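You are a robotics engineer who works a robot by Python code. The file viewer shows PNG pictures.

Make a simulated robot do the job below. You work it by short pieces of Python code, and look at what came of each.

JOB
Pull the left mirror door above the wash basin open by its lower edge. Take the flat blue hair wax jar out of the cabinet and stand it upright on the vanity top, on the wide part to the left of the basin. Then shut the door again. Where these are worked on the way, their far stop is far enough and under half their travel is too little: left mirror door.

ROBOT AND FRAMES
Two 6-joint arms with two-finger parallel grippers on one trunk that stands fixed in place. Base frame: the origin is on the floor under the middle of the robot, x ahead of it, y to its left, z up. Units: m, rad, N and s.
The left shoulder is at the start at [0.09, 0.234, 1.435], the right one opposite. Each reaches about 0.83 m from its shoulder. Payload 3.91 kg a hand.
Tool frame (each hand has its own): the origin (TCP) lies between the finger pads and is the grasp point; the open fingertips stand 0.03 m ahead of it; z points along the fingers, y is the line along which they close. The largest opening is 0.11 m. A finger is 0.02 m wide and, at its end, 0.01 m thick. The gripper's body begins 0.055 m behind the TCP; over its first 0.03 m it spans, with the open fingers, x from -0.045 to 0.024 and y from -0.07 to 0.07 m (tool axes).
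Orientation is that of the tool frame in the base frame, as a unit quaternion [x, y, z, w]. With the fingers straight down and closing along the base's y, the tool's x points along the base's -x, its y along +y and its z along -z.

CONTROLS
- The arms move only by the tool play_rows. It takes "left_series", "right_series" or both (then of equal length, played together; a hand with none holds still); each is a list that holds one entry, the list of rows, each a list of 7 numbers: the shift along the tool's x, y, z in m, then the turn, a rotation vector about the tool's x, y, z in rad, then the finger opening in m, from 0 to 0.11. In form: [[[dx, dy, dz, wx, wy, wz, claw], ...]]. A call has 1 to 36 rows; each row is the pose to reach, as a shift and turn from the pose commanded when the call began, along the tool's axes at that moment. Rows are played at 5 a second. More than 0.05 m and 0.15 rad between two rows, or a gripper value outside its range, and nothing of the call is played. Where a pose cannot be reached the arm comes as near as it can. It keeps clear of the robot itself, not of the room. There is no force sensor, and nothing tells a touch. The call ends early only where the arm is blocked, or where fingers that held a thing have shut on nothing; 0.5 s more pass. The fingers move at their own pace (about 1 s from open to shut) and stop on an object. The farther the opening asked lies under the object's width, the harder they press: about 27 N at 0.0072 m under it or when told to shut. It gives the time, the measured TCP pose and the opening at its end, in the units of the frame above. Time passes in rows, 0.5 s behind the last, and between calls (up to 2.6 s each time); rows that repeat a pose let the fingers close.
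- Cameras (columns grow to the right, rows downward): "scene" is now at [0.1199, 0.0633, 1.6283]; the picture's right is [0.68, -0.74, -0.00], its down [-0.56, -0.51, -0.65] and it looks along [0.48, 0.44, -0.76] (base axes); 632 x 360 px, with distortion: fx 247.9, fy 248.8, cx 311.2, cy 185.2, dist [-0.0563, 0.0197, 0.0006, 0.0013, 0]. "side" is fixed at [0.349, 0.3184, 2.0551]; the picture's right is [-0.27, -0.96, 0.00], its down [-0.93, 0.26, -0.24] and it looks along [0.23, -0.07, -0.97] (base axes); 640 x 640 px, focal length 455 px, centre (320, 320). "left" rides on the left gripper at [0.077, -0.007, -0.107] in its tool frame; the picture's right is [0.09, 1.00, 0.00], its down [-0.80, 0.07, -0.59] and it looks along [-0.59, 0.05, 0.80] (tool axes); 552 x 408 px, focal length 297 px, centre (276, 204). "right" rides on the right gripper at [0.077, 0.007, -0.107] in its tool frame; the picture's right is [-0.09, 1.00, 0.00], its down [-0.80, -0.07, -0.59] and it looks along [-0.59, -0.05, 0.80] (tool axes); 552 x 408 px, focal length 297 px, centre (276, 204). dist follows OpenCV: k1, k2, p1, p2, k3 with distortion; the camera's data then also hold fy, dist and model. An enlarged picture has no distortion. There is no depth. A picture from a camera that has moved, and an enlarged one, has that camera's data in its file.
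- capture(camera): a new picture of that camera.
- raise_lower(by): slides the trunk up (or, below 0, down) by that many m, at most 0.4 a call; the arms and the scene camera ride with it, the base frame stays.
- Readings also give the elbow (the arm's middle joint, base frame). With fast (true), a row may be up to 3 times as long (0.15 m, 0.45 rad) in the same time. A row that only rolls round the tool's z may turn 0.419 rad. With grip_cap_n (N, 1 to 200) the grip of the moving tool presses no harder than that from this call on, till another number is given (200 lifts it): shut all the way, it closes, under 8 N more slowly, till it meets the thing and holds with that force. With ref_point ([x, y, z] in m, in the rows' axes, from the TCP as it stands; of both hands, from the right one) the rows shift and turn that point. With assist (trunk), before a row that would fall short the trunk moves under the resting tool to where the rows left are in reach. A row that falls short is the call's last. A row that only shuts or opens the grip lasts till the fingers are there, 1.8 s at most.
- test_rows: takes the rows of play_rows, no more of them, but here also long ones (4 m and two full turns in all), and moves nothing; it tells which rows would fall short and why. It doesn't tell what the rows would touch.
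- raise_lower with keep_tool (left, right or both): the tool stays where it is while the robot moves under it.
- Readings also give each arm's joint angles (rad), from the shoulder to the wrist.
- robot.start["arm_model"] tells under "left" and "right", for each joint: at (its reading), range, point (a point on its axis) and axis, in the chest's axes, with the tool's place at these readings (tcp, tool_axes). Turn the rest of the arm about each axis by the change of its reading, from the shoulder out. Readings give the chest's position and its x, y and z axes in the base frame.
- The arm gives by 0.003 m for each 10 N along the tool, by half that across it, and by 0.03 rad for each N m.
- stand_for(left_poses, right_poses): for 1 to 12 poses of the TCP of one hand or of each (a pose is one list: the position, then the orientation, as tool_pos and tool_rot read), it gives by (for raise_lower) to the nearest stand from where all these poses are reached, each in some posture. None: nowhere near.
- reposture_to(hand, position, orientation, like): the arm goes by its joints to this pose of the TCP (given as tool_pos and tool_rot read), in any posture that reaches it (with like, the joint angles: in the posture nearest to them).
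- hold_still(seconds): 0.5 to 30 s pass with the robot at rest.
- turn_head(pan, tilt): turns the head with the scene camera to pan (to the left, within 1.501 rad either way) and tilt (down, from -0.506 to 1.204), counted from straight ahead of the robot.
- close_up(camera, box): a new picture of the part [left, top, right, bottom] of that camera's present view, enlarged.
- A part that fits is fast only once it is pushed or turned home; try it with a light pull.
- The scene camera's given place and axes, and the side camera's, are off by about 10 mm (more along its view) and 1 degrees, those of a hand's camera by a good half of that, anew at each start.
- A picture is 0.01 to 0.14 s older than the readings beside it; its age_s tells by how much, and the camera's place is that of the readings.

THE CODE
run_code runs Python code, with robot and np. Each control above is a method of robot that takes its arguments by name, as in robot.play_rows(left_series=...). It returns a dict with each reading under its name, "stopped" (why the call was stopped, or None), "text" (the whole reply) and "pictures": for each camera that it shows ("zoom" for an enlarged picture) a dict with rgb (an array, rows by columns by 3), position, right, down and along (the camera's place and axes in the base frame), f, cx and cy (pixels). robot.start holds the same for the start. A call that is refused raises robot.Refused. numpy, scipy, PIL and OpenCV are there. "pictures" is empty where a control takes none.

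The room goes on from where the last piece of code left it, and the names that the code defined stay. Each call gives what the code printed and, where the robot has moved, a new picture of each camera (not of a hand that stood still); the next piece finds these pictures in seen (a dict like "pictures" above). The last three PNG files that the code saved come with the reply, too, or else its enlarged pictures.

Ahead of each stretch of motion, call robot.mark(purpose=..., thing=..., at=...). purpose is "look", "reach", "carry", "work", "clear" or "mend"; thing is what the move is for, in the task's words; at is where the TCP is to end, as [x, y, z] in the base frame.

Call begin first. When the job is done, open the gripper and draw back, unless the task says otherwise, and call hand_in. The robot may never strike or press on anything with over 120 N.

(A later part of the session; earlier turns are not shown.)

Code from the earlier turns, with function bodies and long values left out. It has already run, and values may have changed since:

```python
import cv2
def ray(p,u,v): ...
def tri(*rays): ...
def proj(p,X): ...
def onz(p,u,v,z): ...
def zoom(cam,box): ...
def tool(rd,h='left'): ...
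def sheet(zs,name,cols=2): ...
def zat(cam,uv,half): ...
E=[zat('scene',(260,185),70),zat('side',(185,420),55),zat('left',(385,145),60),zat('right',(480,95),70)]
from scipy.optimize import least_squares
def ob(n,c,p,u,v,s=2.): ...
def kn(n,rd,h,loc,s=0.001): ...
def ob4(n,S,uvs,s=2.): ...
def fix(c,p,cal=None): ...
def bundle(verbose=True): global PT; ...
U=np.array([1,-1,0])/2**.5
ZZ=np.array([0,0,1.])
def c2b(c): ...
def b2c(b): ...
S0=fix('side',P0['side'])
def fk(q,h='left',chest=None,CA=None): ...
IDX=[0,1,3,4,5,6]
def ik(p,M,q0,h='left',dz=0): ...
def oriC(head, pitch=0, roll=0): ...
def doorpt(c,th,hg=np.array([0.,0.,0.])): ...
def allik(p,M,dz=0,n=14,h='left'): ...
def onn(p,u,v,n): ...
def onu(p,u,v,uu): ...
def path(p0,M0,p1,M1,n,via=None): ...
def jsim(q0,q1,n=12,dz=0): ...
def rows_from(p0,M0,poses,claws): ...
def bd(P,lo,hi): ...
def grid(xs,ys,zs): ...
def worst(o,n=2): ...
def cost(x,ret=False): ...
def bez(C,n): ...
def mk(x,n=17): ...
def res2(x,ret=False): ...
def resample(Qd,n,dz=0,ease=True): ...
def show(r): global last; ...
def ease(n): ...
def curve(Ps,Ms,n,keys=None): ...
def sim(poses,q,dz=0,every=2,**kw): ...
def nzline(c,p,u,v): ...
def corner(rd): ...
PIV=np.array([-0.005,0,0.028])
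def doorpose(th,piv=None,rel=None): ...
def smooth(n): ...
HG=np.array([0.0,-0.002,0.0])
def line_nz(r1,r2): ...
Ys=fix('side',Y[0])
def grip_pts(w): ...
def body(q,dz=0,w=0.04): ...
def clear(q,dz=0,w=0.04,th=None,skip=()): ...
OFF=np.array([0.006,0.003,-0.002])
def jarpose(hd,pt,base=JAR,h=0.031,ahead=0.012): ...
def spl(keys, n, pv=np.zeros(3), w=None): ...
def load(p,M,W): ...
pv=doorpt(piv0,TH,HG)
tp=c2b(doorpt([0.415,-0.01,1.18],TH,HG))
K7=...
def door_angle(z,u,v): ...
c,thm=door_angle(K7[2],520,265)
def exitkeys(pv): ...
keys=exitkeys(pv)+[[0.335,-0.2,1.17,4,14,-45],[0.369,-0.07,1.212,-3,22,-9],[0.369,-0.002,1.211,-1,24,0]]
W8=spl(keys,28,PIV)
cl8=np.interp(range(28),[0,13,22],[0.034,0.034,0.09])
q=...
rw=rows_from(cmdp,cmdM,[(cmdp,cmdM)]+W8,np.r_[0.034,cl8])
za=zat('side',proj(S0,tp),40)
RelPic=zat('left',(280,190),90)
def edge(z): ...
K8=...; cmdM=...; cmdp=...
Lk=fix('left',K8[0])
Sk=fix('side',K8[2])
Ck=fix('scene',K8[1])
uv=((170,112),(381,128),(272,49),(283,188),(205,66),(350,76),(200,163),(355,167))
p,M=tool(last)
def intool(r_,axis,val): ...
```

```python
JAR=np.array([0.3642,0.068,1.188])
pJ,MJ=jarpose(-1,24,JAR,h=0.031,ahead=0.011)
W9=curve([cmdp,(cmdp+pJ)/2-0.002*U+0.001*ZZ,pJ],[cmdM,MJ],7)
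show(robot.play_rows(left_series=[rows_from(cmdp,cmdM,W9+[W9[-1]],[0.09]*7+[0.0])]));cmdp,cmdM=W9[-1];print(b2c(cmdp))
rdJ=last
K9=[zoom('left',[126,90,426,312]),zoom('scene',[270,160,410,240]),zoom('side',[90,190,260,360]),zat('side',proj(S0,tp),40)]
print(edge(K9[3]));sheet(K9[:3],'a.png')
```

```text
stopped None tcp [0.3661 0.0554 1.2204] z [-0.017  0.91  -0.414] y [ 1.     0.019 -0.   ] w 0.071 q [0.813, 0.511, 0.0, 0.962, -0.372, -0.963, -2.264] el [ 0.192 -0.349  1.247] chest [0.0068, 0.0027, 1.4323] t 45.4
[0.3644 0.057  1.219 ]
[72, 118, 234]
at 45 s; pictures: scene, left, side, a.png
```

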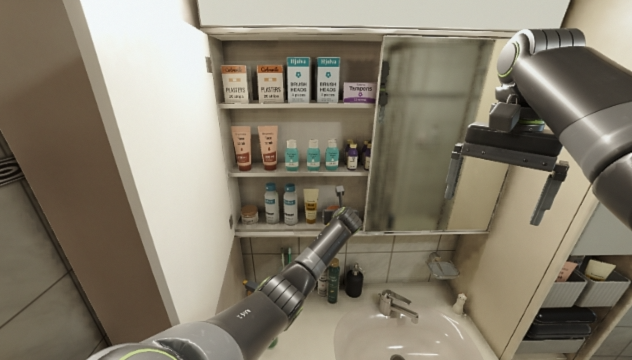

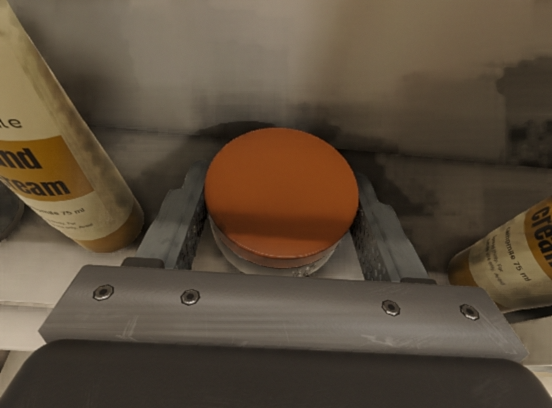

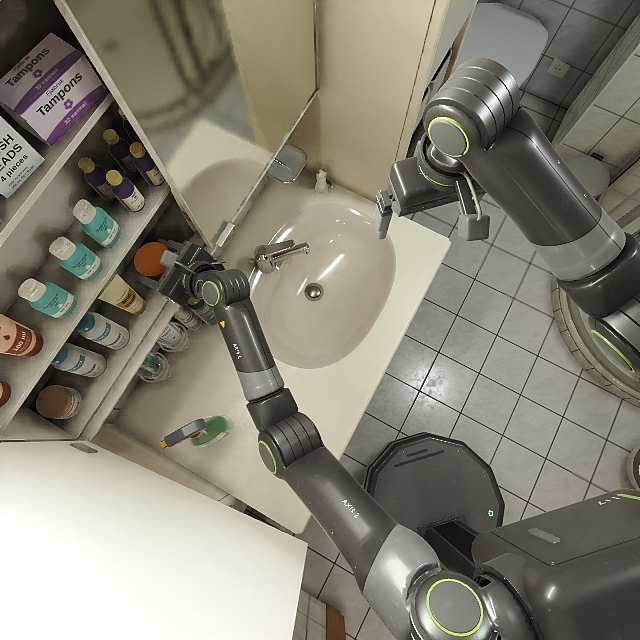

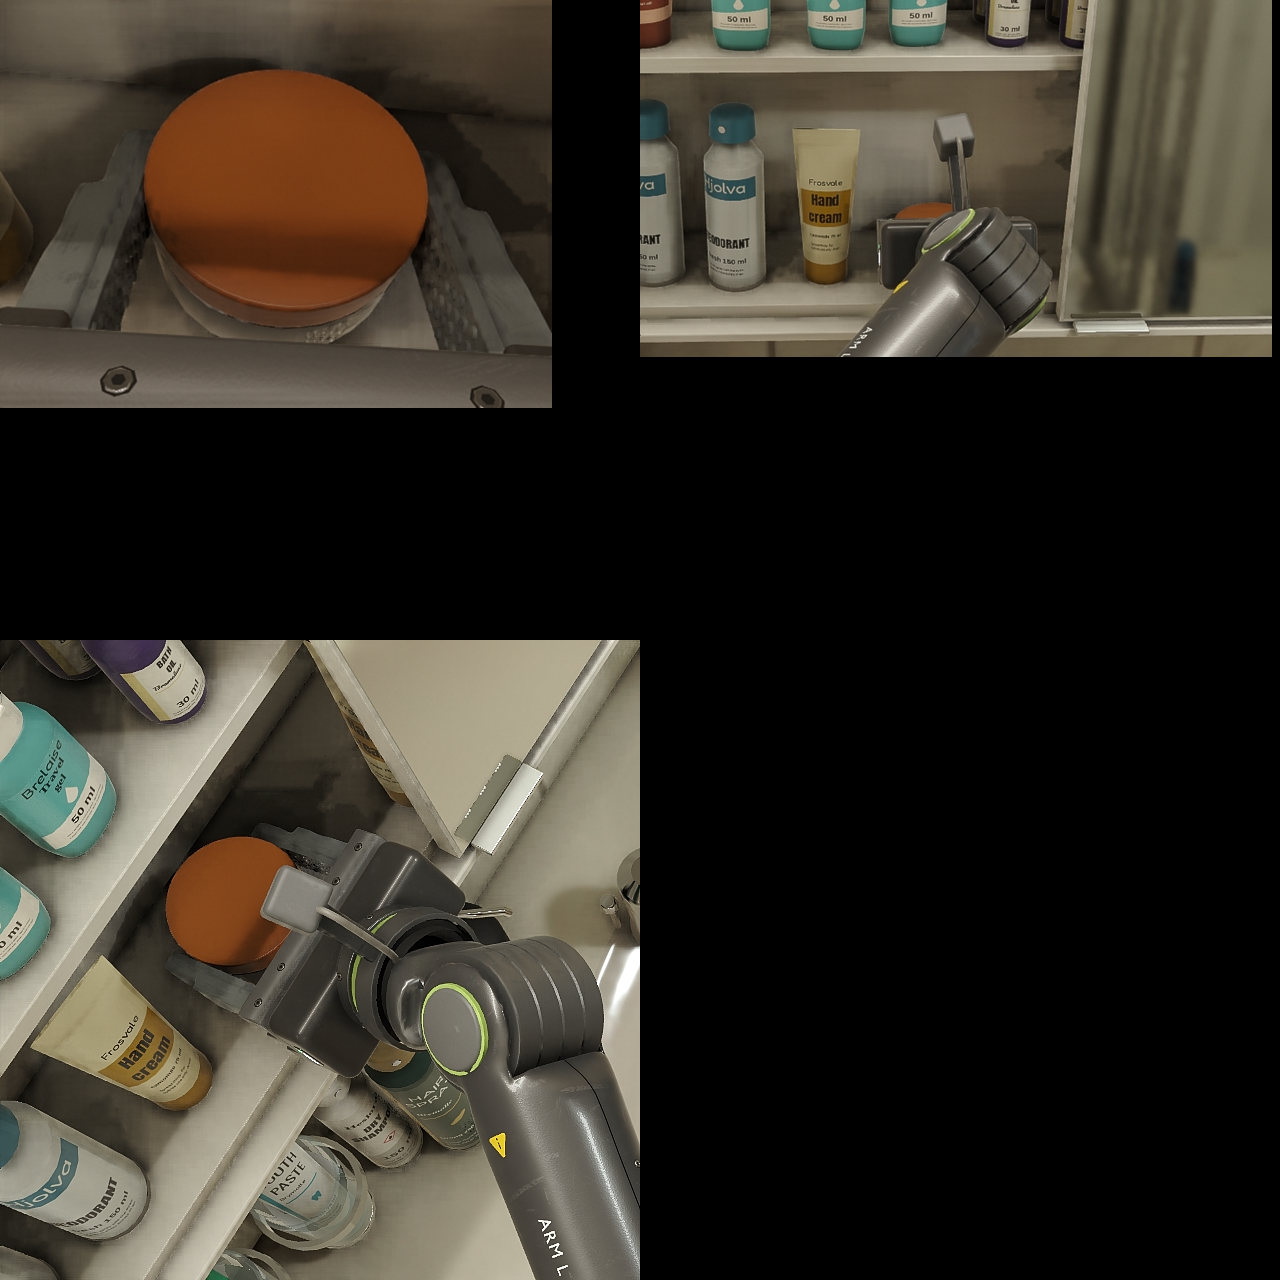

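```python
c0=b2c(cmdp);hJ=0.032
for hd in (0,15):
    pP,MP=jarpose(hd,24,[0.215,-0.26,0.80],h=hJ,ahead=0.012);cP=b2c(pP)
    keys=[[*c0,-1,24,0],[0.366,0.043,1.233,-1,24,0],[0.371,-0.07,1.233,-3,24,0],[0.365,-0.16,1.18,-2,24,0],[0.28,-0.245,1.0,hd*0.7,24,0],[cP[0]+0.004,cP[1],0.885,hd,24,0],[cP[0],cP[1],0.852,hd,24,0]]
    W10=spl(keys,26,w=[2.2,1.2,1,1,1,1.3]);print(load(cmdp,cmdM,W10))
    q10=sim(W10,last['left_joint angles'],w=0.071,th=84.6,every=2)
    print(robot.test_rows(left_series=[rows_from(cmdp,cmdM,W10+[(pP,MP)],0.0)])['text'])
```

```text
(np.float64(0.032), 0.011)
0 [ 0.81  0.51  0.96 -0.37 -0.96 -2.26] 0.0 el [ 0.19 -0.35  1.25] tcp [0.36 0.06 1.22] [('tube2', 0.012, 'grip'), ('shelf0', 0.012, 'grip')]
2 [ 0.78  0.51  1.06 -0.36 -1.03 -2.28] 0.0 el [ 0.19 -0.36  1.24] tcp [0.37 0.04 1.23] [('tube2', 0.014, 'grip'), ('rdoor', 0.016, 'grip')]
4 [ 0.7   0.46  1.27 -0.4  -1.18 -2.29] 0.0 el [ 0.18 -0.37  1.21] tcp [ 0.37 -0.    1.23] [('shelf0', 0.023, 'grip'), ('tube', 0.03, 'grip')]
6 [ 0.61  0.39  1.49 -0.47 -1.32 -2.31] 0.0 el [ 0.18 -0.4   1.18] tcp [ 0.37 -0.06  1.23] [('strip', 0.043, 'grip'), ('rdoor', 0.044, 'grip')]
8 [ 0.51  0.3   1.67 -0.55 -1.39 -2.34] 0.0 el [ 0.17 -0.44  1.15] tcp [ 0.37 -0.11  1.22] [('door', 0.052, 'upper'), ('tab', 0.07, 'upper')]
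10 [ 0.38  0.18  1.78 -0.66 -1.35 -2.35] 0.0 el [ 0.17 -0.49  1.12] tcp [ 0.37 -0.16  1.18] [('door', 0.069, 'upper'), ('tab', 0.088, 'upper')]
12 [ 0.26  0.11  1.81 -0.72 -1.26 -2.33] 0.0 el [ 0.15 -0.54  1.1 ] tcp [ 0.35 -0.19  1.14] [('door', 0.09, 'elbow'), ('tab', 0.106, 'elbow')]
14 [ 0.12  0.07  1.82 -0.77 -1.14 -2.26] 0.0 el [ 0.12 -0.58  1.09] tcp [ 0.33 -0.21  1.09] [('door', 0.11, 'elbow'), ('spray', 0.122, 'grip')]
16 [-0.    0.06  1.77 -0.83 -1.   -2.15] 0.0 el [ 0.09 -0.61  1.08] tcp [ 0.3  -0.23  1.04] [('spray', 0.096, 'grip'), ('door', 0.116, 'upper')]
18 [-0.09  0.06  1.69 -0.92 -0.87 -2.  ] 0.0 el [ 0.07 -0.64  1.08] tcp [ 0.28 -0.25  0.99] [('spray', 0.075, 'grip'), ('door', 0.117, 'upper')]
20 [-0.17  0.07  1.57 -1.05 -0.76 -1.8 ] 0.0 el [ 0.05 -0.65  1.08] tcp [ 0.24 -0.26  0.94] [('spray', 0.057, 'grip'), ('door', 0.117, 'upper')]
22 [-0.18  0.09  1.41 -1.22 -0.67 -1.54] 0.0 el [ 0.04 -0.65  1.09] tcp [ 0.22 -0.27  0.89] [('spray', 0.053, 'grip'), ('van', 0.069, 'grip')]
24 [-0.15  0.09  1.25 -1.37 -0.65 -1.35] 0.0 el [ 0.05 -0.64  1.08] tcp [ 0.22 -0.27  0.86] [('van', 0.037, 'grip'), ('spray', 0.051, 'grip')]
25 [-0.14  0.09  1.22 -1.4  -0.64 -1.31] 0.0 el [ 0.05 -0.64  1.08] tcp [ 0.21 -0.27  0.85] [('van', 0.031, 'grip'), ('spray', 0.051, 'grip')]
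every row is in reach
(np.float64(0.032), 0.037)
0 [ 0.81  0.51  0.96 -0.37 -0.96 -2.26] 0.0 el [ 0.19 -0.35  1.25] tcp [0.36 0.06 1.22] [('tube2', 0.012, 'grip'), ('shelf0', 0.012, 'grip')]
2 [ 0.78  0.51  1.06 -0.36 -1.03 -2.28] 0.0 el [ 0.19 -0.36  1.24] tcp [0.37 0.04 1.23] [('tube2', 0.014, 'grip'), ('rdoor', 0.016, 'grip')]
4 [ 0.7   0.46  1.27 -0.4  -1.18 -2.29] 0.0 el [ 0.18 -0.37  1.21] tcp [ 0.37 -0.    1.23] [('shelf0', 0.023, 'grip'), ('tube', 0.03, 'grip')]
6 [ 0.61  0.39  1.5  -0.47 -1.32 -2.31] 0.0 el [ 0.18 -0.4   1.18] tcp [ 0.37 -0.06  1.23] [('strip', 0.043, 'grip'), ('rdoor', 0.044, 'grip')]
8 [ 0.51  0.3   1.67 -0.55 -1.39 -2.34] 0.0 el [ 0.17 -0.44  1.15] tcp [ 0.37 -0.11  1.22] [('door', 0.053, 'upper'), ('tab', 0.07, 'upper')]
10 [ 0.38  0.18  1.78 -0.66 -1.35 -2.35] 0.0 el [ 0.17 -0.49  1.12] tcp [ 0.37 -0.16  1.18] [('door', 0.07, 'upper'), ('tab', 0.088, 'upper')]
12 [ 0.25  0.12  1.82 -0.7  -1.25 -2.34] 0.0 el [ 0.15 -0.54  1.1 ] tcp [ 0.35 -0.19  1.14] [('door', 0.087, 'elbow'), ('tab', 0.103, 'elbow')]
14 [ 0.09  0.1   1.84 -0.69 -1.08 -2.31] 0.0 el [ 0.11 -0.58  1.09] tcp [ 0.33 -0.21  1.09] [('door', 0.105, 'elbow'), ('tab', 0.118, 'elbow')]
16 [-0.05  0.11  1.81 -0.69 -0.89 -2.25] 0.0 el [ 0.07 -0.61  1.08] tcp [ 0.3  -0.23  1.04] [('spray', 0.095, 'grip'), ('door', 0.107, 'fore')]
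18 [-0.15  0.13  1.73 -0.74 -0.71 -2.14] 0.0 el [ 0.04 -0.64  1.09] tcp [ 0.27 -0.25  0.99] [('spray', 0.077, 'grip'), ('door', 0.113, 'fore')]
20 [-0.23  0.16  1.61 -0.88 -0.53 -1.95] 0.0 el [ 0.01 -0.65  1.09] tcp [ 0.24 -0.26  0.94] [('spray', 0.055, 'grip'), ('door', 0.118, 'upper')]
22 [-0.25  0.18  1.44 -1.18 -0.4  -1.6 ] 0.0 el [ 0.   -0.65  1.09] tcp [ 0.22 -0.27  0.89] [('spray', 0.045, 'grip'), ('van', 0.07, 'grip')]
24 [-0.21  0.17  1.28 -1.46 -0.38 -1.3 ] 0.0 el [ 0.01 -0.64  1.09] tcp [ 0.21 -0.27  0.86] [('van', 0.037, 'grip'), ('spray', 0.043, 'grip')]
25 [-0.2   0.17  1.25 -1.52 -0.38 -1.23] 0.0 el [ 0.02 -0.64  1.09] tcp [ 0.21 -0.27  0.85] [('van', 0.031, 'grip'), ('spray', 0.043, 'grip')]
every row is in reach
at 45 s; pictures: scene, side
```

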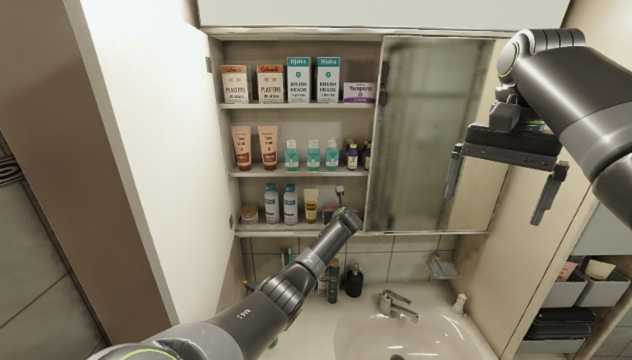

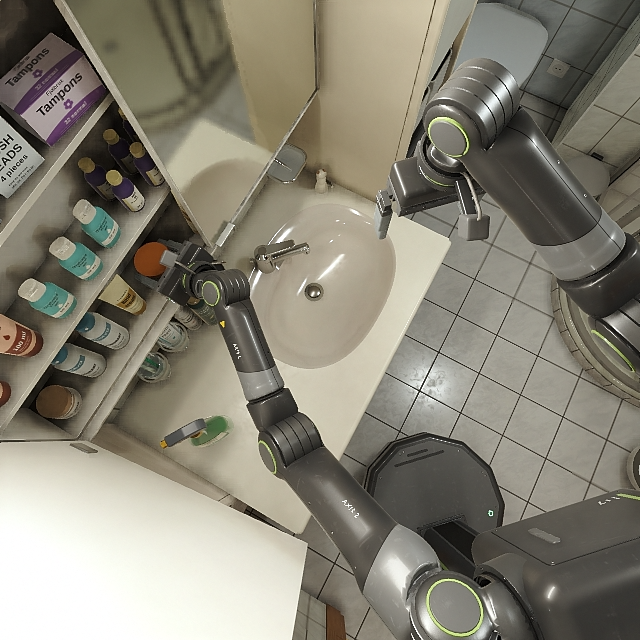

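```python
hd=4
pP,MP=jarpose(hd,24,[0.21,-0.275,0.80],h=hJ,ahead=0.012);cP=b2c(pP)
keys=[[*c0,-1,24,0],[0.366,0.045,1.233,-1,24,0],[0.371,-0.07,1.233,-3,24,0],[0.365,-0.16,1.18,-2,24,0],[0.275,-0.258,1.0,hd*0.7,24,0],[cP[0]+0.004,cP[1],0.885,hd,24,0],[cP[0],cP[1],0.847,hd,24,0]]
W10=spl(keys,26,w=[2.2,1.2,1,1,1,1.3])
rw=rows_from(cmdp,cmdM,W10,0.0);t=robot.test_rows(left_series=[rw])['text'];print(t)
if 'every row' in t:
    robot.mark(purpose='carry',thing='hair wax jar',at=[float(x) for x in pP])
    show(robot.play_rows(left_series=[rw]));cmdp,cmdM=W10[-1];print(b2c(cmdp))
    K10=[zoom('left',[126,90,426,312]),zoom('left',[0,0,276,204]),zat('side',proj(S0,cmdp),70),zoom('left',[276,0,552,204])]
    sheet(K10,'a.png')
```

```text
every row is in reach
stopped None tcp [ 0.2077 -0.2912  0.8479] z [ 0.058  0.91  -0.41 ] y [ 0.998 -0.064 -0.001] w 0.071 q [-0.19, 0.091, 0.0, 1.244, -1.468, -0.578, -1.272] el [ 0.036 -0.655  1.084] chest [0.0052, 0.002, 1.4327] t 51.5
[ 0.2092 -0.287   0.847 ]
at 52 s; pictures: scene, left, side, a.png
```

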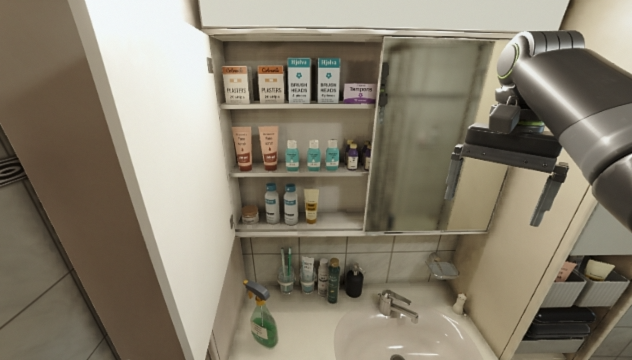

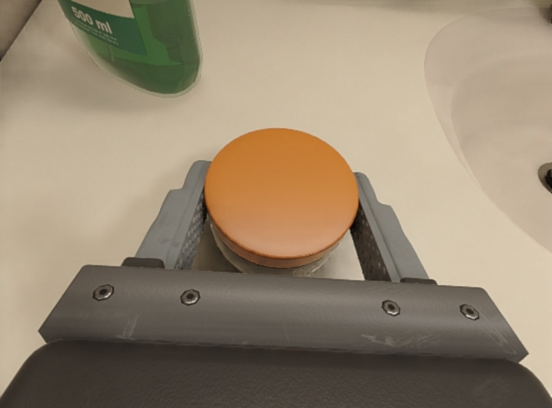

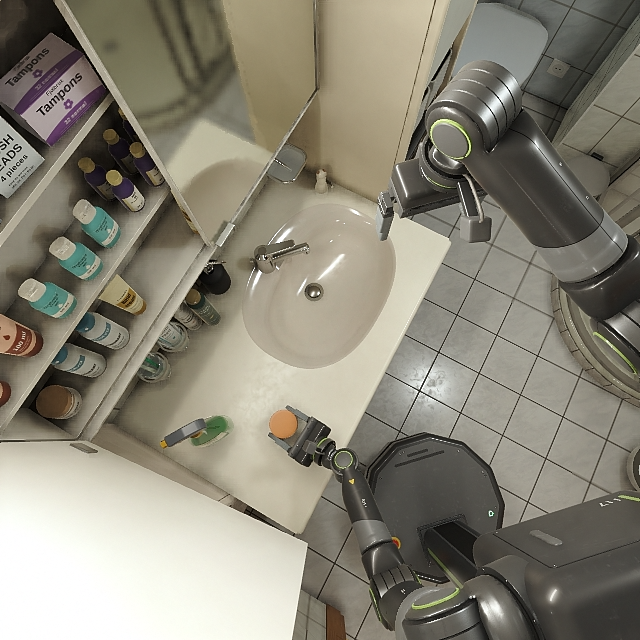

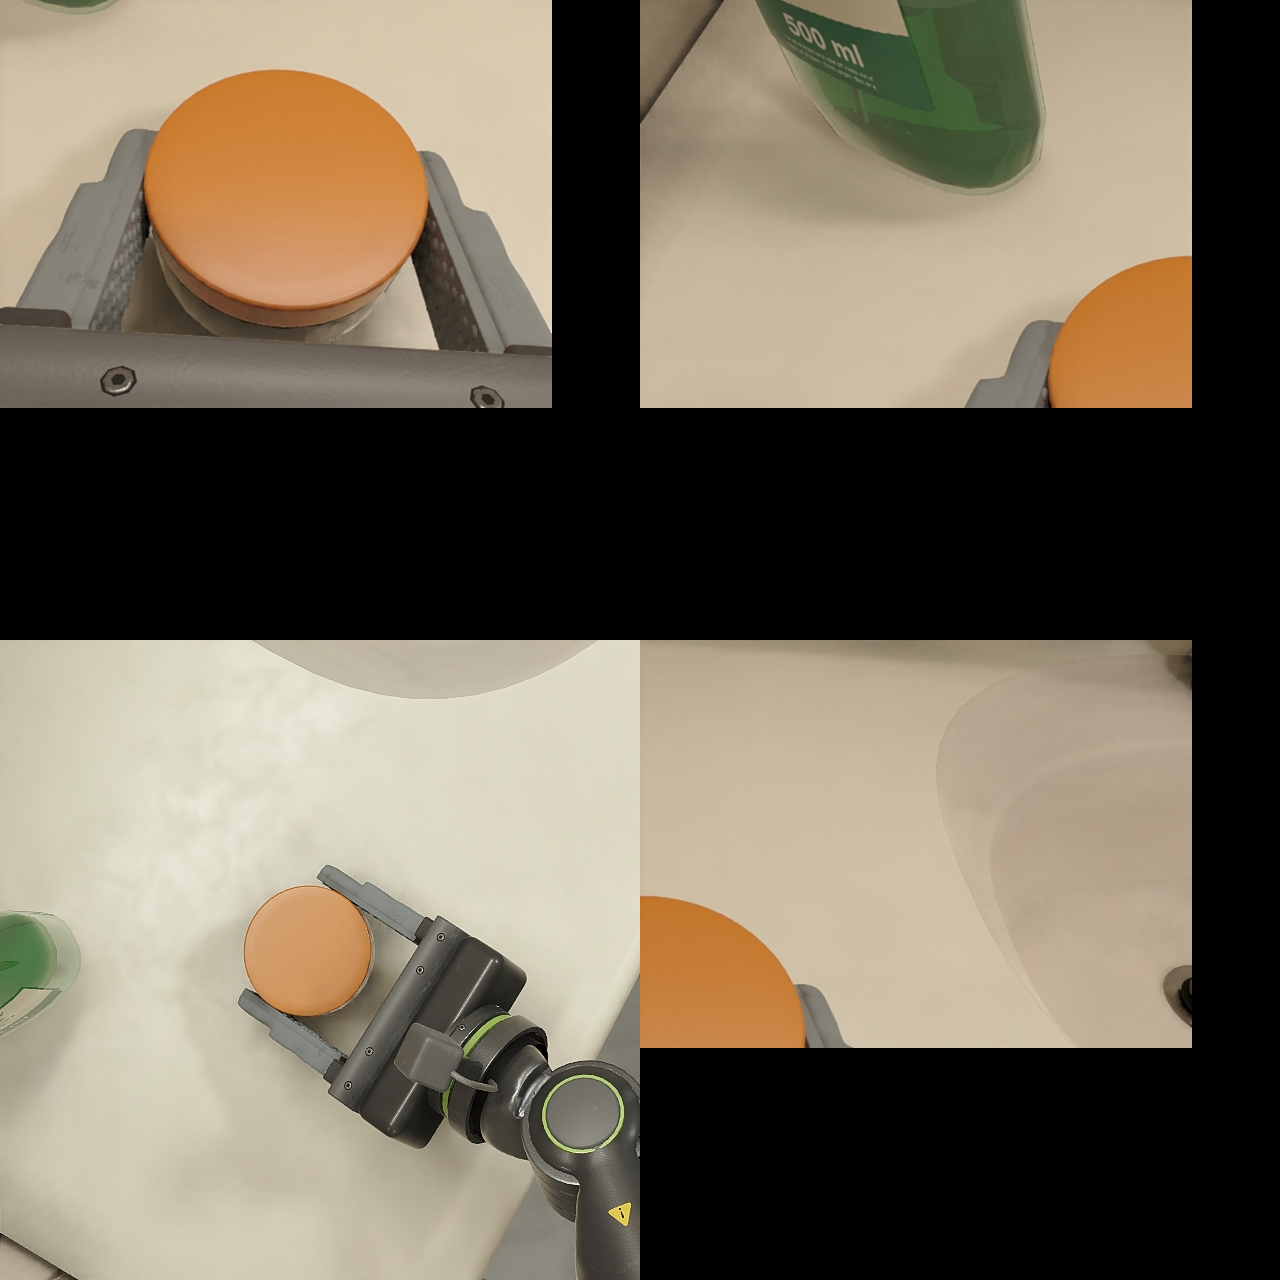

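```python
Lk=fix('left',K10[3]);Sk=fix('side',K10[2])
print('lid in side',b2c(onz(Sk,307,310,0.855)))
for z in (0.79,0.8,0.81):
    s_=np.array([b2c(onz(Sk,u,v,z))[:2] for u,v in ((260,5),(330,42),(430,59),(520,44),(590,6))])
    c_=np.polyfit(s_[:,1],s_[:,0],2)
    l_=np.array([b2c(onz(Lk,u,v,z))[:2] for u,v in ((312,212),(345,285),(400,368))])
    print(z,l_[:,1],l_[:,0]-np.polyval(c_,l_[:,1]),'left edge',b2c(onz(fix('left',K10[1]),40,62,z)),b2c(onz(fix('side',E[1]),200,520,z)))
g=K10[3]['rgb'].astype(float);d=g[...,0]-g[...,2];d=cv2.GaussianBlur(d,(0,0),1)
for v in (212,285,368): print(v,250+np.argmin(np.gradient(d[v,250:450])))
```

```text
lid in side [ 0.2086 -0.279   0.855 ]
0.79 [-0.1453 -0.189  -0.231 ] [0.0023 0.0138 0.0154] left edge [-0.0248 -0.069   0.79  ] [-0.0158 -0.0331  0.79  ]
0.8 [-0.1568 -0.1981 -0.2377] [-0.0021  0.0054  0.0045] left edge [-0.0127 -0.0846  0.8   ] [-0.0138 -0.0359  0.8   ]
0.81 [-0.1683 -0.2072 -0.2445] [-0.0074 -0.0035 -0.0067] left edge [-0.0006 -0.1003  0.81  ] [-0.0118 -0.0387  0.81  ]
212 320
285 338
368 372
at 52 s; pictures: none, as the robot has not moved
```

```python
tgt=cmdp.copy();tgt[2]=0.830
W11=[(cmdp+(tgt-cmdp)*t,cmdM) for t in (0.3,0.65,0.9,1.0)]
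show(robot.play_rows(left_series=[rows_from(cmdp,cmdM,W11,0.0)]));cmdp=tgt
K11=[zoom('left',[126,90,426,312]),zat('side',proj(S0,cmdp),40)]
sheet(K11,'a.png')
```

```text
stopped None tcp [ 0.2089 -0.2891  0.8312] z [ 0.054  0.911 -0.41 ] y [ 0.998 -0.06  -0.   ] w 0.071 q [-0.155, 0.091, 0.0, 1.147, -1.564, -0.579, -1.154] el [ 0.05  -0.646  1.082] chest [0.0053, 0.002, 1.4327] t 52.6
at 53 s; pictures: scene, left, side, a.png
```

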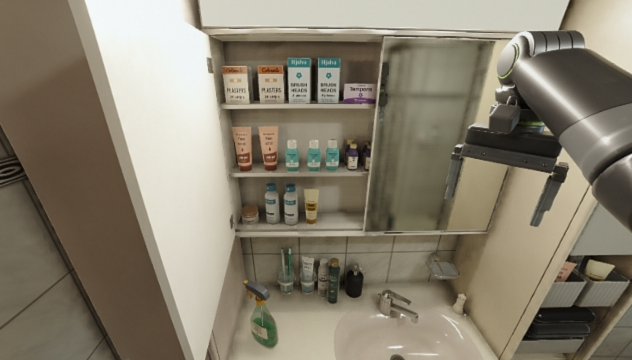

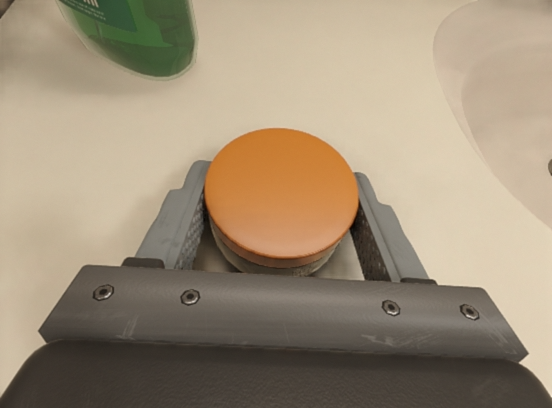

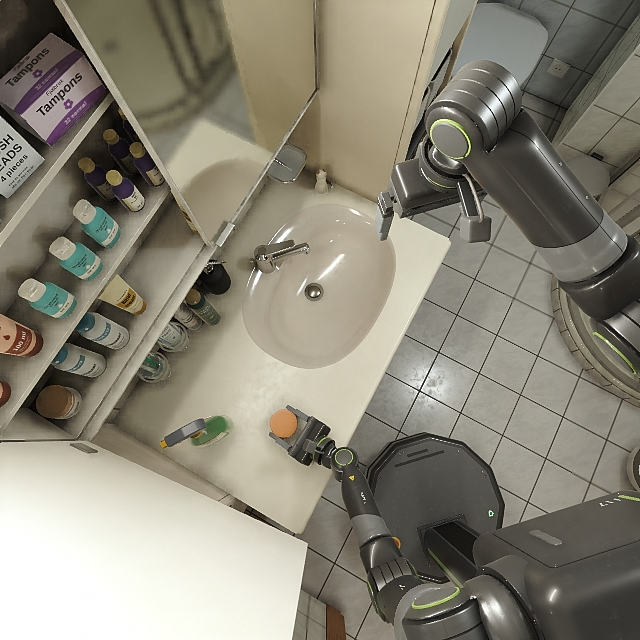

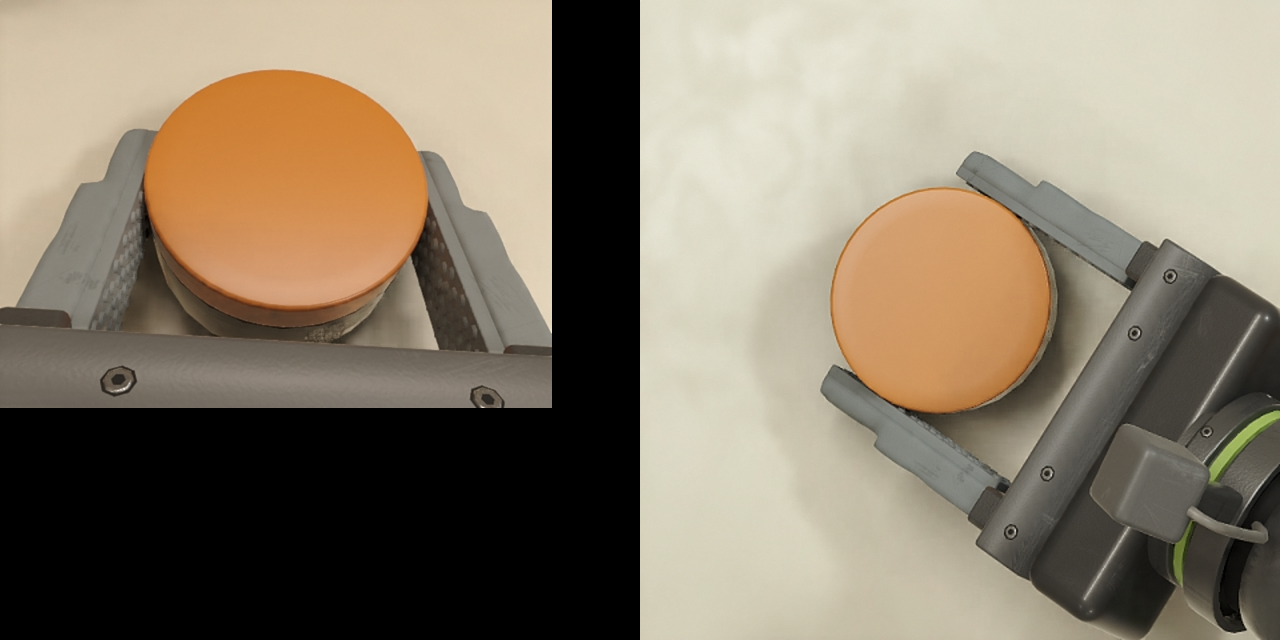

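```python
dn=cmdp-0.0012*ZZ
s0=b2c(dn+cmdM@PIV)
ek=exitkeys(pv)
pv2=pv+np.array([0.003,0.004,0])
kA=[[*s0,4,24,0],[s0[0]-0.002,s0[1]-0.035,s0[2]+0.03,4,23,0],[s0[0]-0.008,s0[1]-0.075,s0[2]+0.085,4,19,-8]]
WA=spl(kA,6,PIV)
kB=[kA[-1],[0.14,-0.41,1.01,9,7,-55],ek[3],ek[2],[ek[1][0]+0.001,ek[1][1]-0.004,1.177,-4,-9,-90]]
WB=spl(kB,19,PIV,w=[1,1,1.3,2]);print(load(dn,cmdM,WA),load(*WA[-1],WB))
q=sim(WA,last['left_joint angles'],w=0.095,th=84.6)
clB=np.interp(range(19),[0,8],[0.09,0.034])
for i,((p_,M_),w) in enumerate(zip(WB,clB)):
    q,e,pts=ik(p_-OFF,M_,q);print(i,q[IDX].round(2),round(e,3),worst(clear(q,0,w,84.6)))
print(robot.test_rows(left_series=[rows_from(cmdp,cmdM,WA+WB,np.r_[[0.095]*6,clB])])['text'])
```

```text
(np.float64(0.027), 0.06) (np.float64(0.023), 0.153)
0 [-0.18  0.08  1.18 -1.57 -0.57 -1.17] 0.0 el [ 0.04 -0.66  1.09] tcp [ 0.21 -0.3   0.83] [('van', 0.013, 'grip'), ('spray', 0.07, 'grip')]
2 [-0.3   0.02  1.39 -1.54 -0.58 -1.29] 0.0 el [ 0.03 -0.7   1.09] tcp [ 0.21 -0.33  0.87] [('van', 0.045, 'grip'), ('spray', 0.104, 'grip')]
4 [-0.41 -0.04  1.56 -1.59 -0.57 -1.24] 0.0 el [ 0.02 -0.74  1.1 ] tcp [ 0.2  -0.36  0.9 ] [('van', 0.077, 'grip'), ('door', 0.12, 'upper')]
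5 [-0.43 -0.06  1.59 -1.6  -0.56 -1.21] 0.0 el [ 0.02 -0.75  1.11] tcp [ 0.2  -0.36  0.91] [('van', 0.084, 'grip'), ('door', 0.12, 'upper')]
0 [-0.45 -0.06  1.61 -1.62 -0.56 -1.16] 0.0 [('van', 0.087, 'grip'), ('door', 0.12, 'upper')]
1 [-0.48 -0.07  1.65 -1.66 -0.54 -1.07] 0.0 [('van', 0.094, 'grip'), ('door', 0.121, 'upper')]
2 [-0.53 -0.08  1.69 -1.72 -0.52 -0.93] 0.0 [('van', 0.103, 'grip'), ('door', 0.121, 'upper')]
3 [-0.59 -0.09  1.75 -1.8  -0.5  -0.75] 0.0 [('van', 0.114, 'grip'), ('door', 0.122, 'upper')]
4 [-0.64 -0.09  1.8  -1.88 -0.48 -0.56] 0.0 [('door', 0.112, 'grip'), ('van', 0.122, 'grip')]
5 [-0.7  -0.1   1.85 -1.97 -0.47 -0.36] 0.0 [('door', 0.101, 'grip'), ('tab', 0.11, 'grip')]
6 [-0.75 -0.1   1.89 -2.06 -0.46 -0.15] 0.0 [('door', 0.097, 'grip'), ('tab', 0.104, 'grip')]
7 [-0.81 -0.1   1.94 -2.16 -0.46  0.06] 0.0 [('door', 0.098, 'grip'), ('tab', 0.105, 'grip')]
8 [-0.86 -0.09  1.98 -2.26 -0.46  0.29] 0.0 [('door', 0.104, 'grip'), ('tab', 0.109, 'grip')]
9 [-0.92 -0.08  2.02 -2.35 -0.47  0.55] 0.0 [('door', 0.087, 'grip'), ('tab', 0.102, 'grip')]
10 [-0.98 -0.07  2.06 -2.43 -0.49  0.8 ] 0.0 [('door', 0.077, 'grip'), ('tab', 0.09, 'grip')]
11 [-1.03 -0.05  2.1  -2.49 -0.52  1.  ] 0.0 [('door', 0.066, 'grip'), ('tab', 0.075, 'grip')]
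12 [-1.08 -0.02  2.13 -2.51 -0.57  1.12] 0.0 [('door', 0.049, 'grip'), ('tab', 0.057, 'grip')]
13 [-1.12  0.01  2.15 -2.5  -0.63  1.15] 0.0 [('door', 0.032, 'grip'), ('tab', 0.037, 'grip')]
14 [-1.14 -0.01  2.15 -2.45 -0.72  1.1 ] 0.0 [('door', 0.018, 'grip'), ('tab', 0.025, 'grip')]
15 [-1.14 -0.04  2.18 -2.38 -0.79  1.02] 0.0 [('door', 0.014, 'grip'), ('tab', 0.024, 'grip')]
16 [-1.15 -0.05  2.22 -2.31 -0.8   0.94] 0.001 [('door', 0.013, 'grip'), ('tab', 0.021, 'grip')]
17 [-1.15 -0.03  2.27 -2.21 -0.77  0.84] 0.001 [('door', 0.011, 'grip'), ('tab', 0.015, 'grip')]
18 [-1.15 -0.02  2.3  -2.14 -0.76  0.78] 0.0 [('door', 0.012, 'grip'), ('tab', 0.015, 'grip')]
every row is in reach
at 53 s; pictures: scene, side
```

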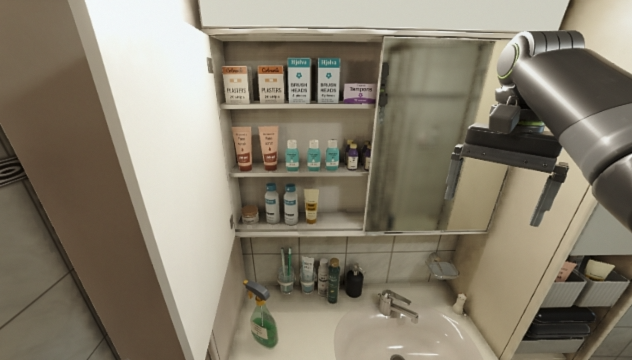

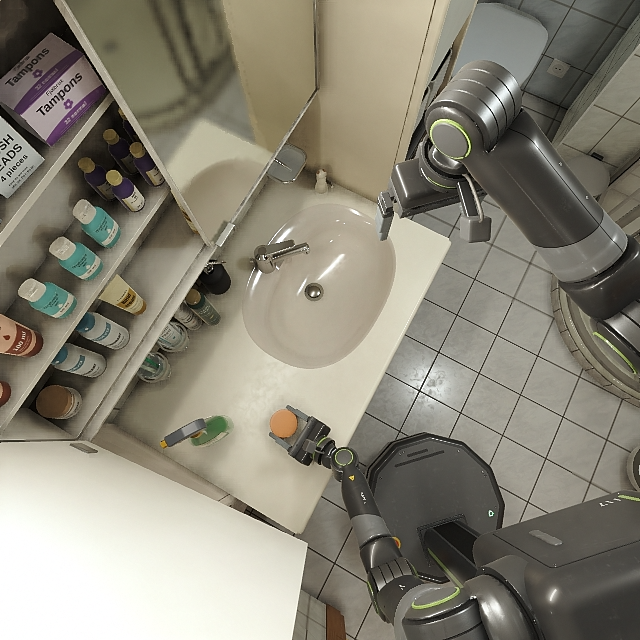

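```python
kA=[[*s0,4,24,0],[s0[0]-0.002,s0[1]-0.035,s0[2]+0.03,4,23,0],[s0[0]-0.012,s0[1]-0.075,s0[2]+0.085,5,18,-12],[0.145,-0.395,0.98,9,9,-52]]
WA=spl(kA,13,PIV);print(load(dn,cmdM,WA))
clA=np.interp(range(13),[0,5,12],[0.095,0.095,0.06])
rw=rows_from(cmdp,cmdM,[(dn,cmdM)]*2+WA,np.r_[0,0.095,clA]);t=robot.test_rows(left_series=[rw])['text'];print(t)
if 'every row' in t:
    robot.mark(purpose='clear',thing='hair wax jar',at=[float(x) for x in WA[-1][0]])
    show(robot.play_rows(left_series=[rw]));cmdp,cmdM=WA[-1];print(b2c(cmdp))
    lp=robot.capture(camera='left')['pictures']['left'];jp=c2b([0.209,-0.277,0.82])
    K12=[zat('left',proj(fix('left',lp),jp),60),zat('side',proj(S0,jp),40),zat('side',proj(S0,tp),40)]
    print(edge(K12[2]));sheet(K12[:2],'a.png')
```

```text
(np.float64(0.034), 0.118)
every row is in reach
stopped None tcp [ 0.1389 -0.4252  0.9894] z [ 0.149  0.975 -0.165] y [0.633 0.035 0.773] w 0.0599 q [-0.742, -0.068, 0.0, 1.862, -2.072, -0.473, -0.033] el [-0.033 -0.83   1.158] chest [0.0043, 0.0024, 1.433] t 57.0
[ 0.1369 -0.4212  0.9874]
[72, 118, 234]
at 57 s; pictures: scene, left, side, a.png
```

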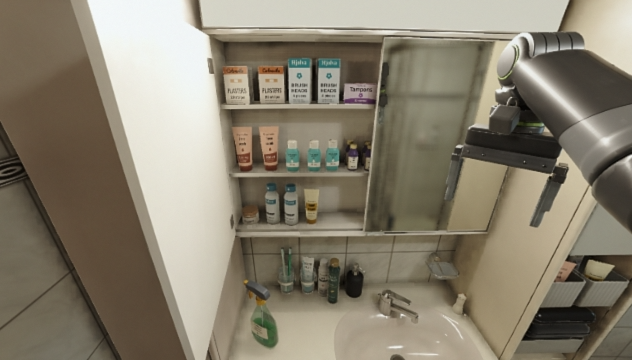

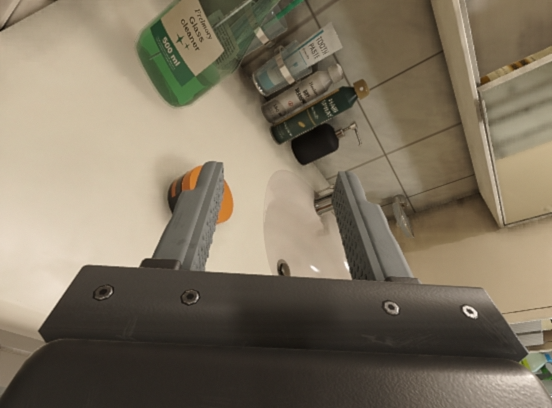

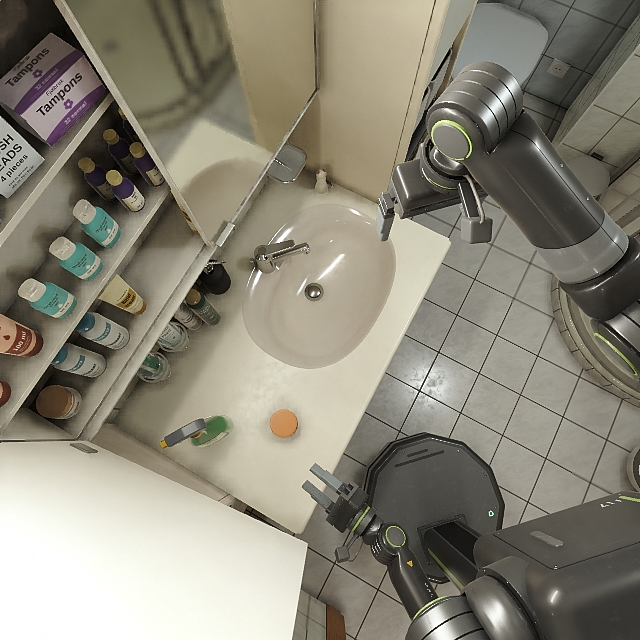

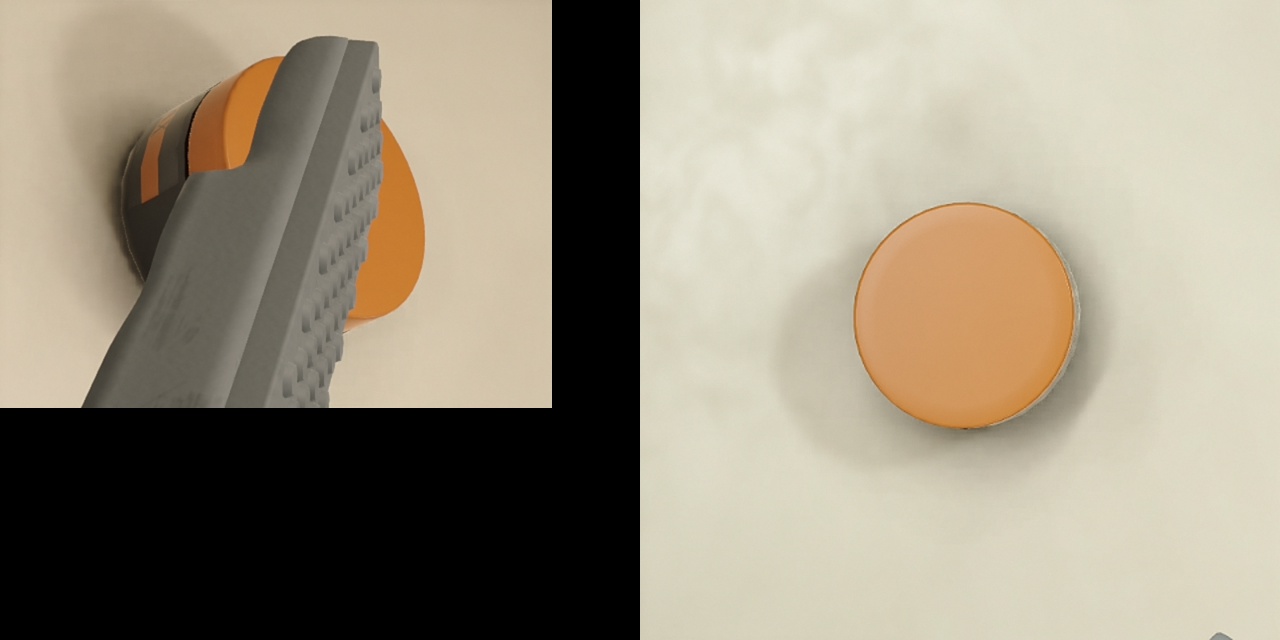

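```python
jc=b2c(onz(fix('side',K12[1]),324,315,0.839));print(jc)
def unwrap(c,z,jc,a0=-170,a1=-30,zb=0.80):
    f=fix(c,z);A=np.radians(np.linspace(a0,a1,900));Hh=np.linspace(0.042,-0.002,450)
    X=np.array([[proj(f,c2b([jc[0]+0.0348*np.sin(a),jc[1]-0.0348*np.cos(a),zb+h])) for a in A[::10]] for h in Hh[::10]],np.float32)
    X=cv2.resize(X,(900,450));im=cv2.remap(z['rgb'],X[...,0],X[...,1],cv2.INTER_CUBIC)
    return dict(rgb=np.clip(255*(im/255.)**0.7,0,255).astype(np.uint8))
z=zat('left',(176,185),22)
sheet([z,unwrap('left',z,jc)],'a.png')
sheet([zoom('scene',[205,30,405,144]),zoom('scene',[205,125,405,239]),zoom('side',[0,0,230,230]),zoom('side',[0,215,230,445])],'b.png')
```

```text
[ 0.2097 -0.2778  0.839 ]
at 57 s; pictures: a.png, b.png
```

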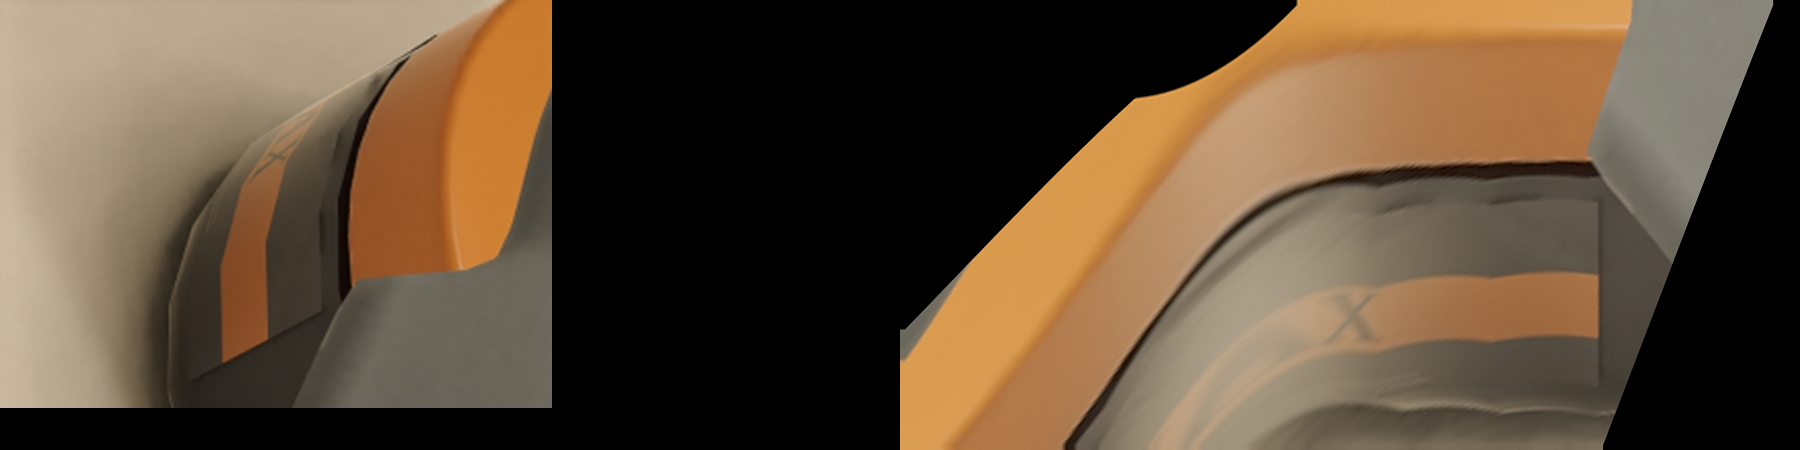

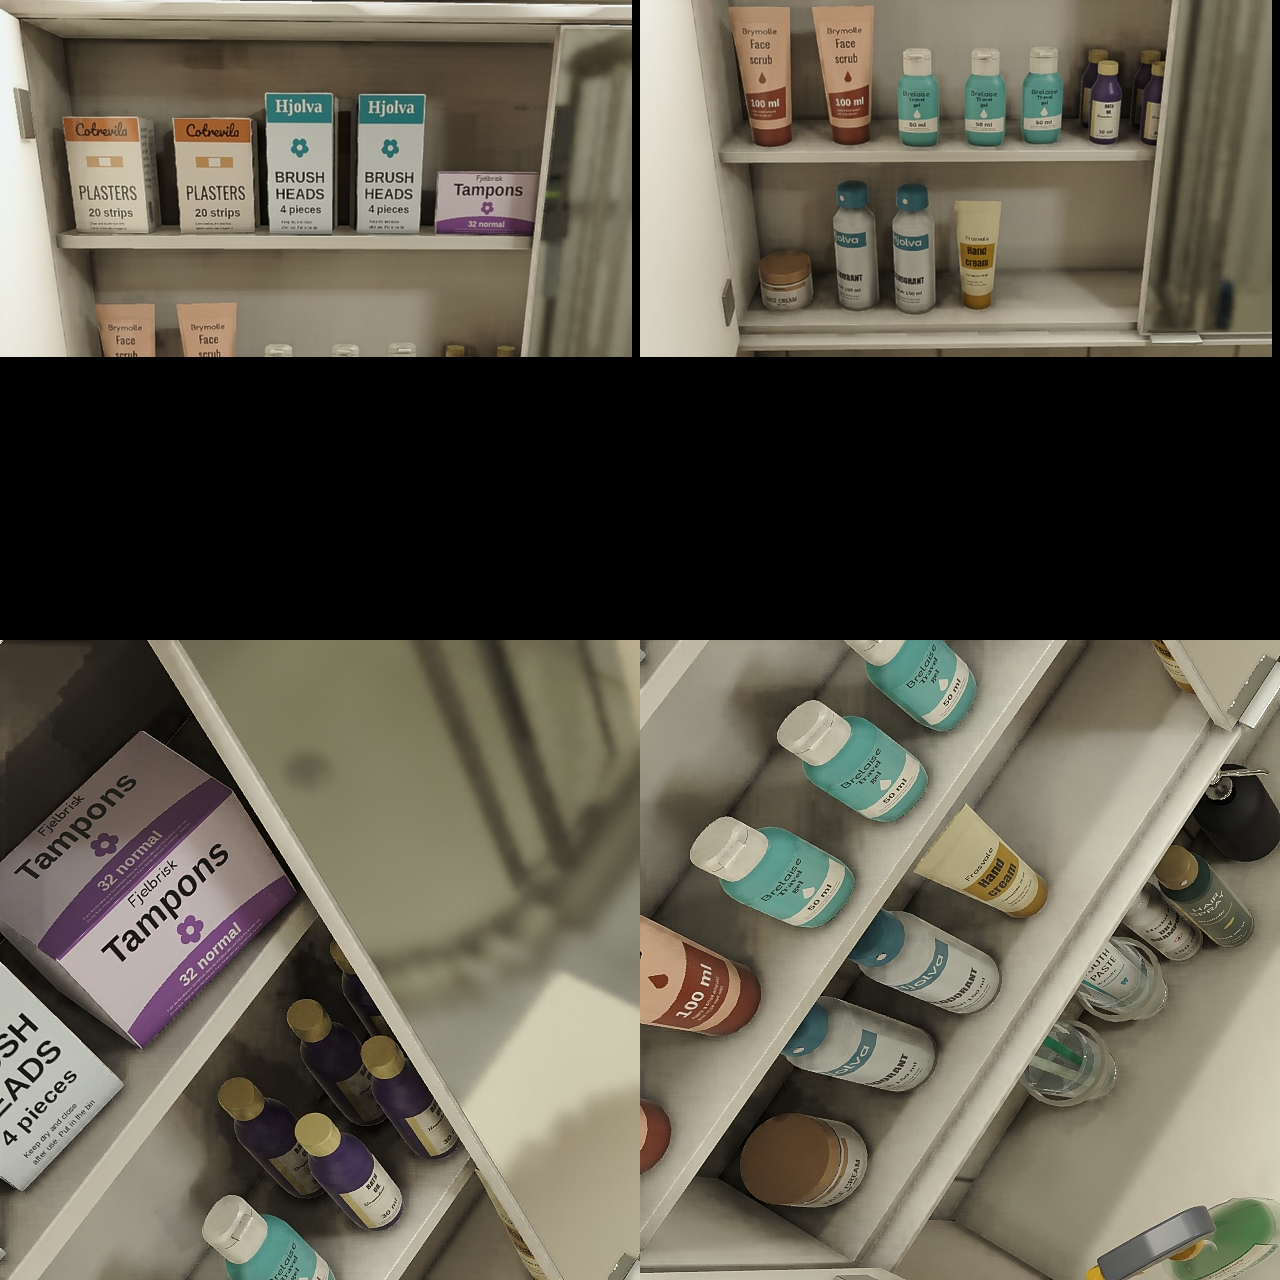

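```python
kB=[kA[-1],ek[3],ek[2],ek[1],ek[0]]
WB=spl(kB,17,PIV,w=[1,1.3,2.4,1.8]);print(load(cmdp,cmdM,WB))
clB=np.interp(range(17),[0,4],[0.055,0.034])
q=np.array(last['left_joint angles'])
for i,((p_,M_),w) in enumerate(zip(WB,clB)):
    q,e,pts=ik(p_-OFF,M_,q)
    if i>5: print(i,q[IDX].round(2),round(e,3),worst(clear(q,0,w,84.6)))
rw=rows_from(cmdp,cmdM,WB,clB);t=robot.test_rows(left_series=[rw])['text'];print(t)
if 'every row' in t:
    robot.mark(purpose='reach',thing='left mirror door, lower edge',at=[float(x) for x in WB[-1][0]])
    show(robot.play_rows(left_series=[rw]));cmdp,cmdM=WB[-1];print(b2c(cmdp),doorpt(corner(last),-84.57,HG))
    K13=[zat('left',(280,190),90),RelPic,zat('side',proj(S0,tp),40)];print(edge(K13[2]));sheet(K13[:2],'a.png')
```

```text
(np.float64(0.025), 0.138)
6 [-1.07 -0.02  2.12 -2.51 -0.56  1.12] 0.0 [('door', 0.052, 'grip'), ('tab', 0.061, 'grip')]
7 [-1.11  0.01  2.14 -2.51 -0.61  1.15] 0.0 [('door', 0.035, 'grip'), ('tab', 0.042, 'grip')]
8 [-1.13 -0.    2.15 -2.47 -0.69  1.12] 0.0 [('door', 0.021, 'grip'), ('tab', 0.027, 'grip')]
9 [-1.14 -0.03  2.17 -2.41 -0.76  1.05] 0.0 [('door', 0.015, 'grip'), ('tab', 0.023, 'grip')]
10 [-1.15 -0.05  2.2  -2.35 -0.8   0.98] 0.0 [('door', 0.014, 'grip'), ('tab', 0.024, 'grip')]
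11 [-1.15 -0.04  2.25 -2.25 -0.78  0.88] 0.001 [('door', 0.012, 'grip'), ('tab', 0.017, 'grip')]
12 [-1.14  0.    2.31 -2.11 -0.76  0.75] 0.0 [('door', 0.012, 'grip'), ('tab', 0.015, 'grip')]
13 [-1.14  0.04  2.34 -1.98 -0.74  0.65] 0.0 [('door', 0.011, 'grip'), ('tab', 0.015, 'grip')]
14 [-1.14  0.09  2.38 -1.85 -0.72  0.54] 0.0 [('door', 0.01, 'grip'), ('tab', 0.014, 'grip')]
15 [-1.14  0.14  2.41 -1.74 -0.71  0.46] 0.0 [('door', 0.009, 'grip'), ('tab', 0.015, 'grip')]
16 [-1.14  0.17  2.42 -1.68 -0.71  0.42] 0.0 [('door', 0.008, 'grip'), ('tab', 0.015, 'grip')]
every row is in reach
stopped None tcp [ 0.0233 -0.4519  1.1803] z [-0.019  1.    -0.004] y [0.003 0.004 1.   ] w 0.0337 q [-1.14, 0.141, 0.0, 2.424, -1.681, -0.693, 0.405] el [-0.131 -0.87   1.274] chest [0.0037, 0.0025, 1.4333] t 60.8
[ 0.021  -0.4479  1.179 ] [ 0.421  -0.0091  1.1801]
[72, 118, 234]
at 61 s; pictures: scene, left, side, a.png
```

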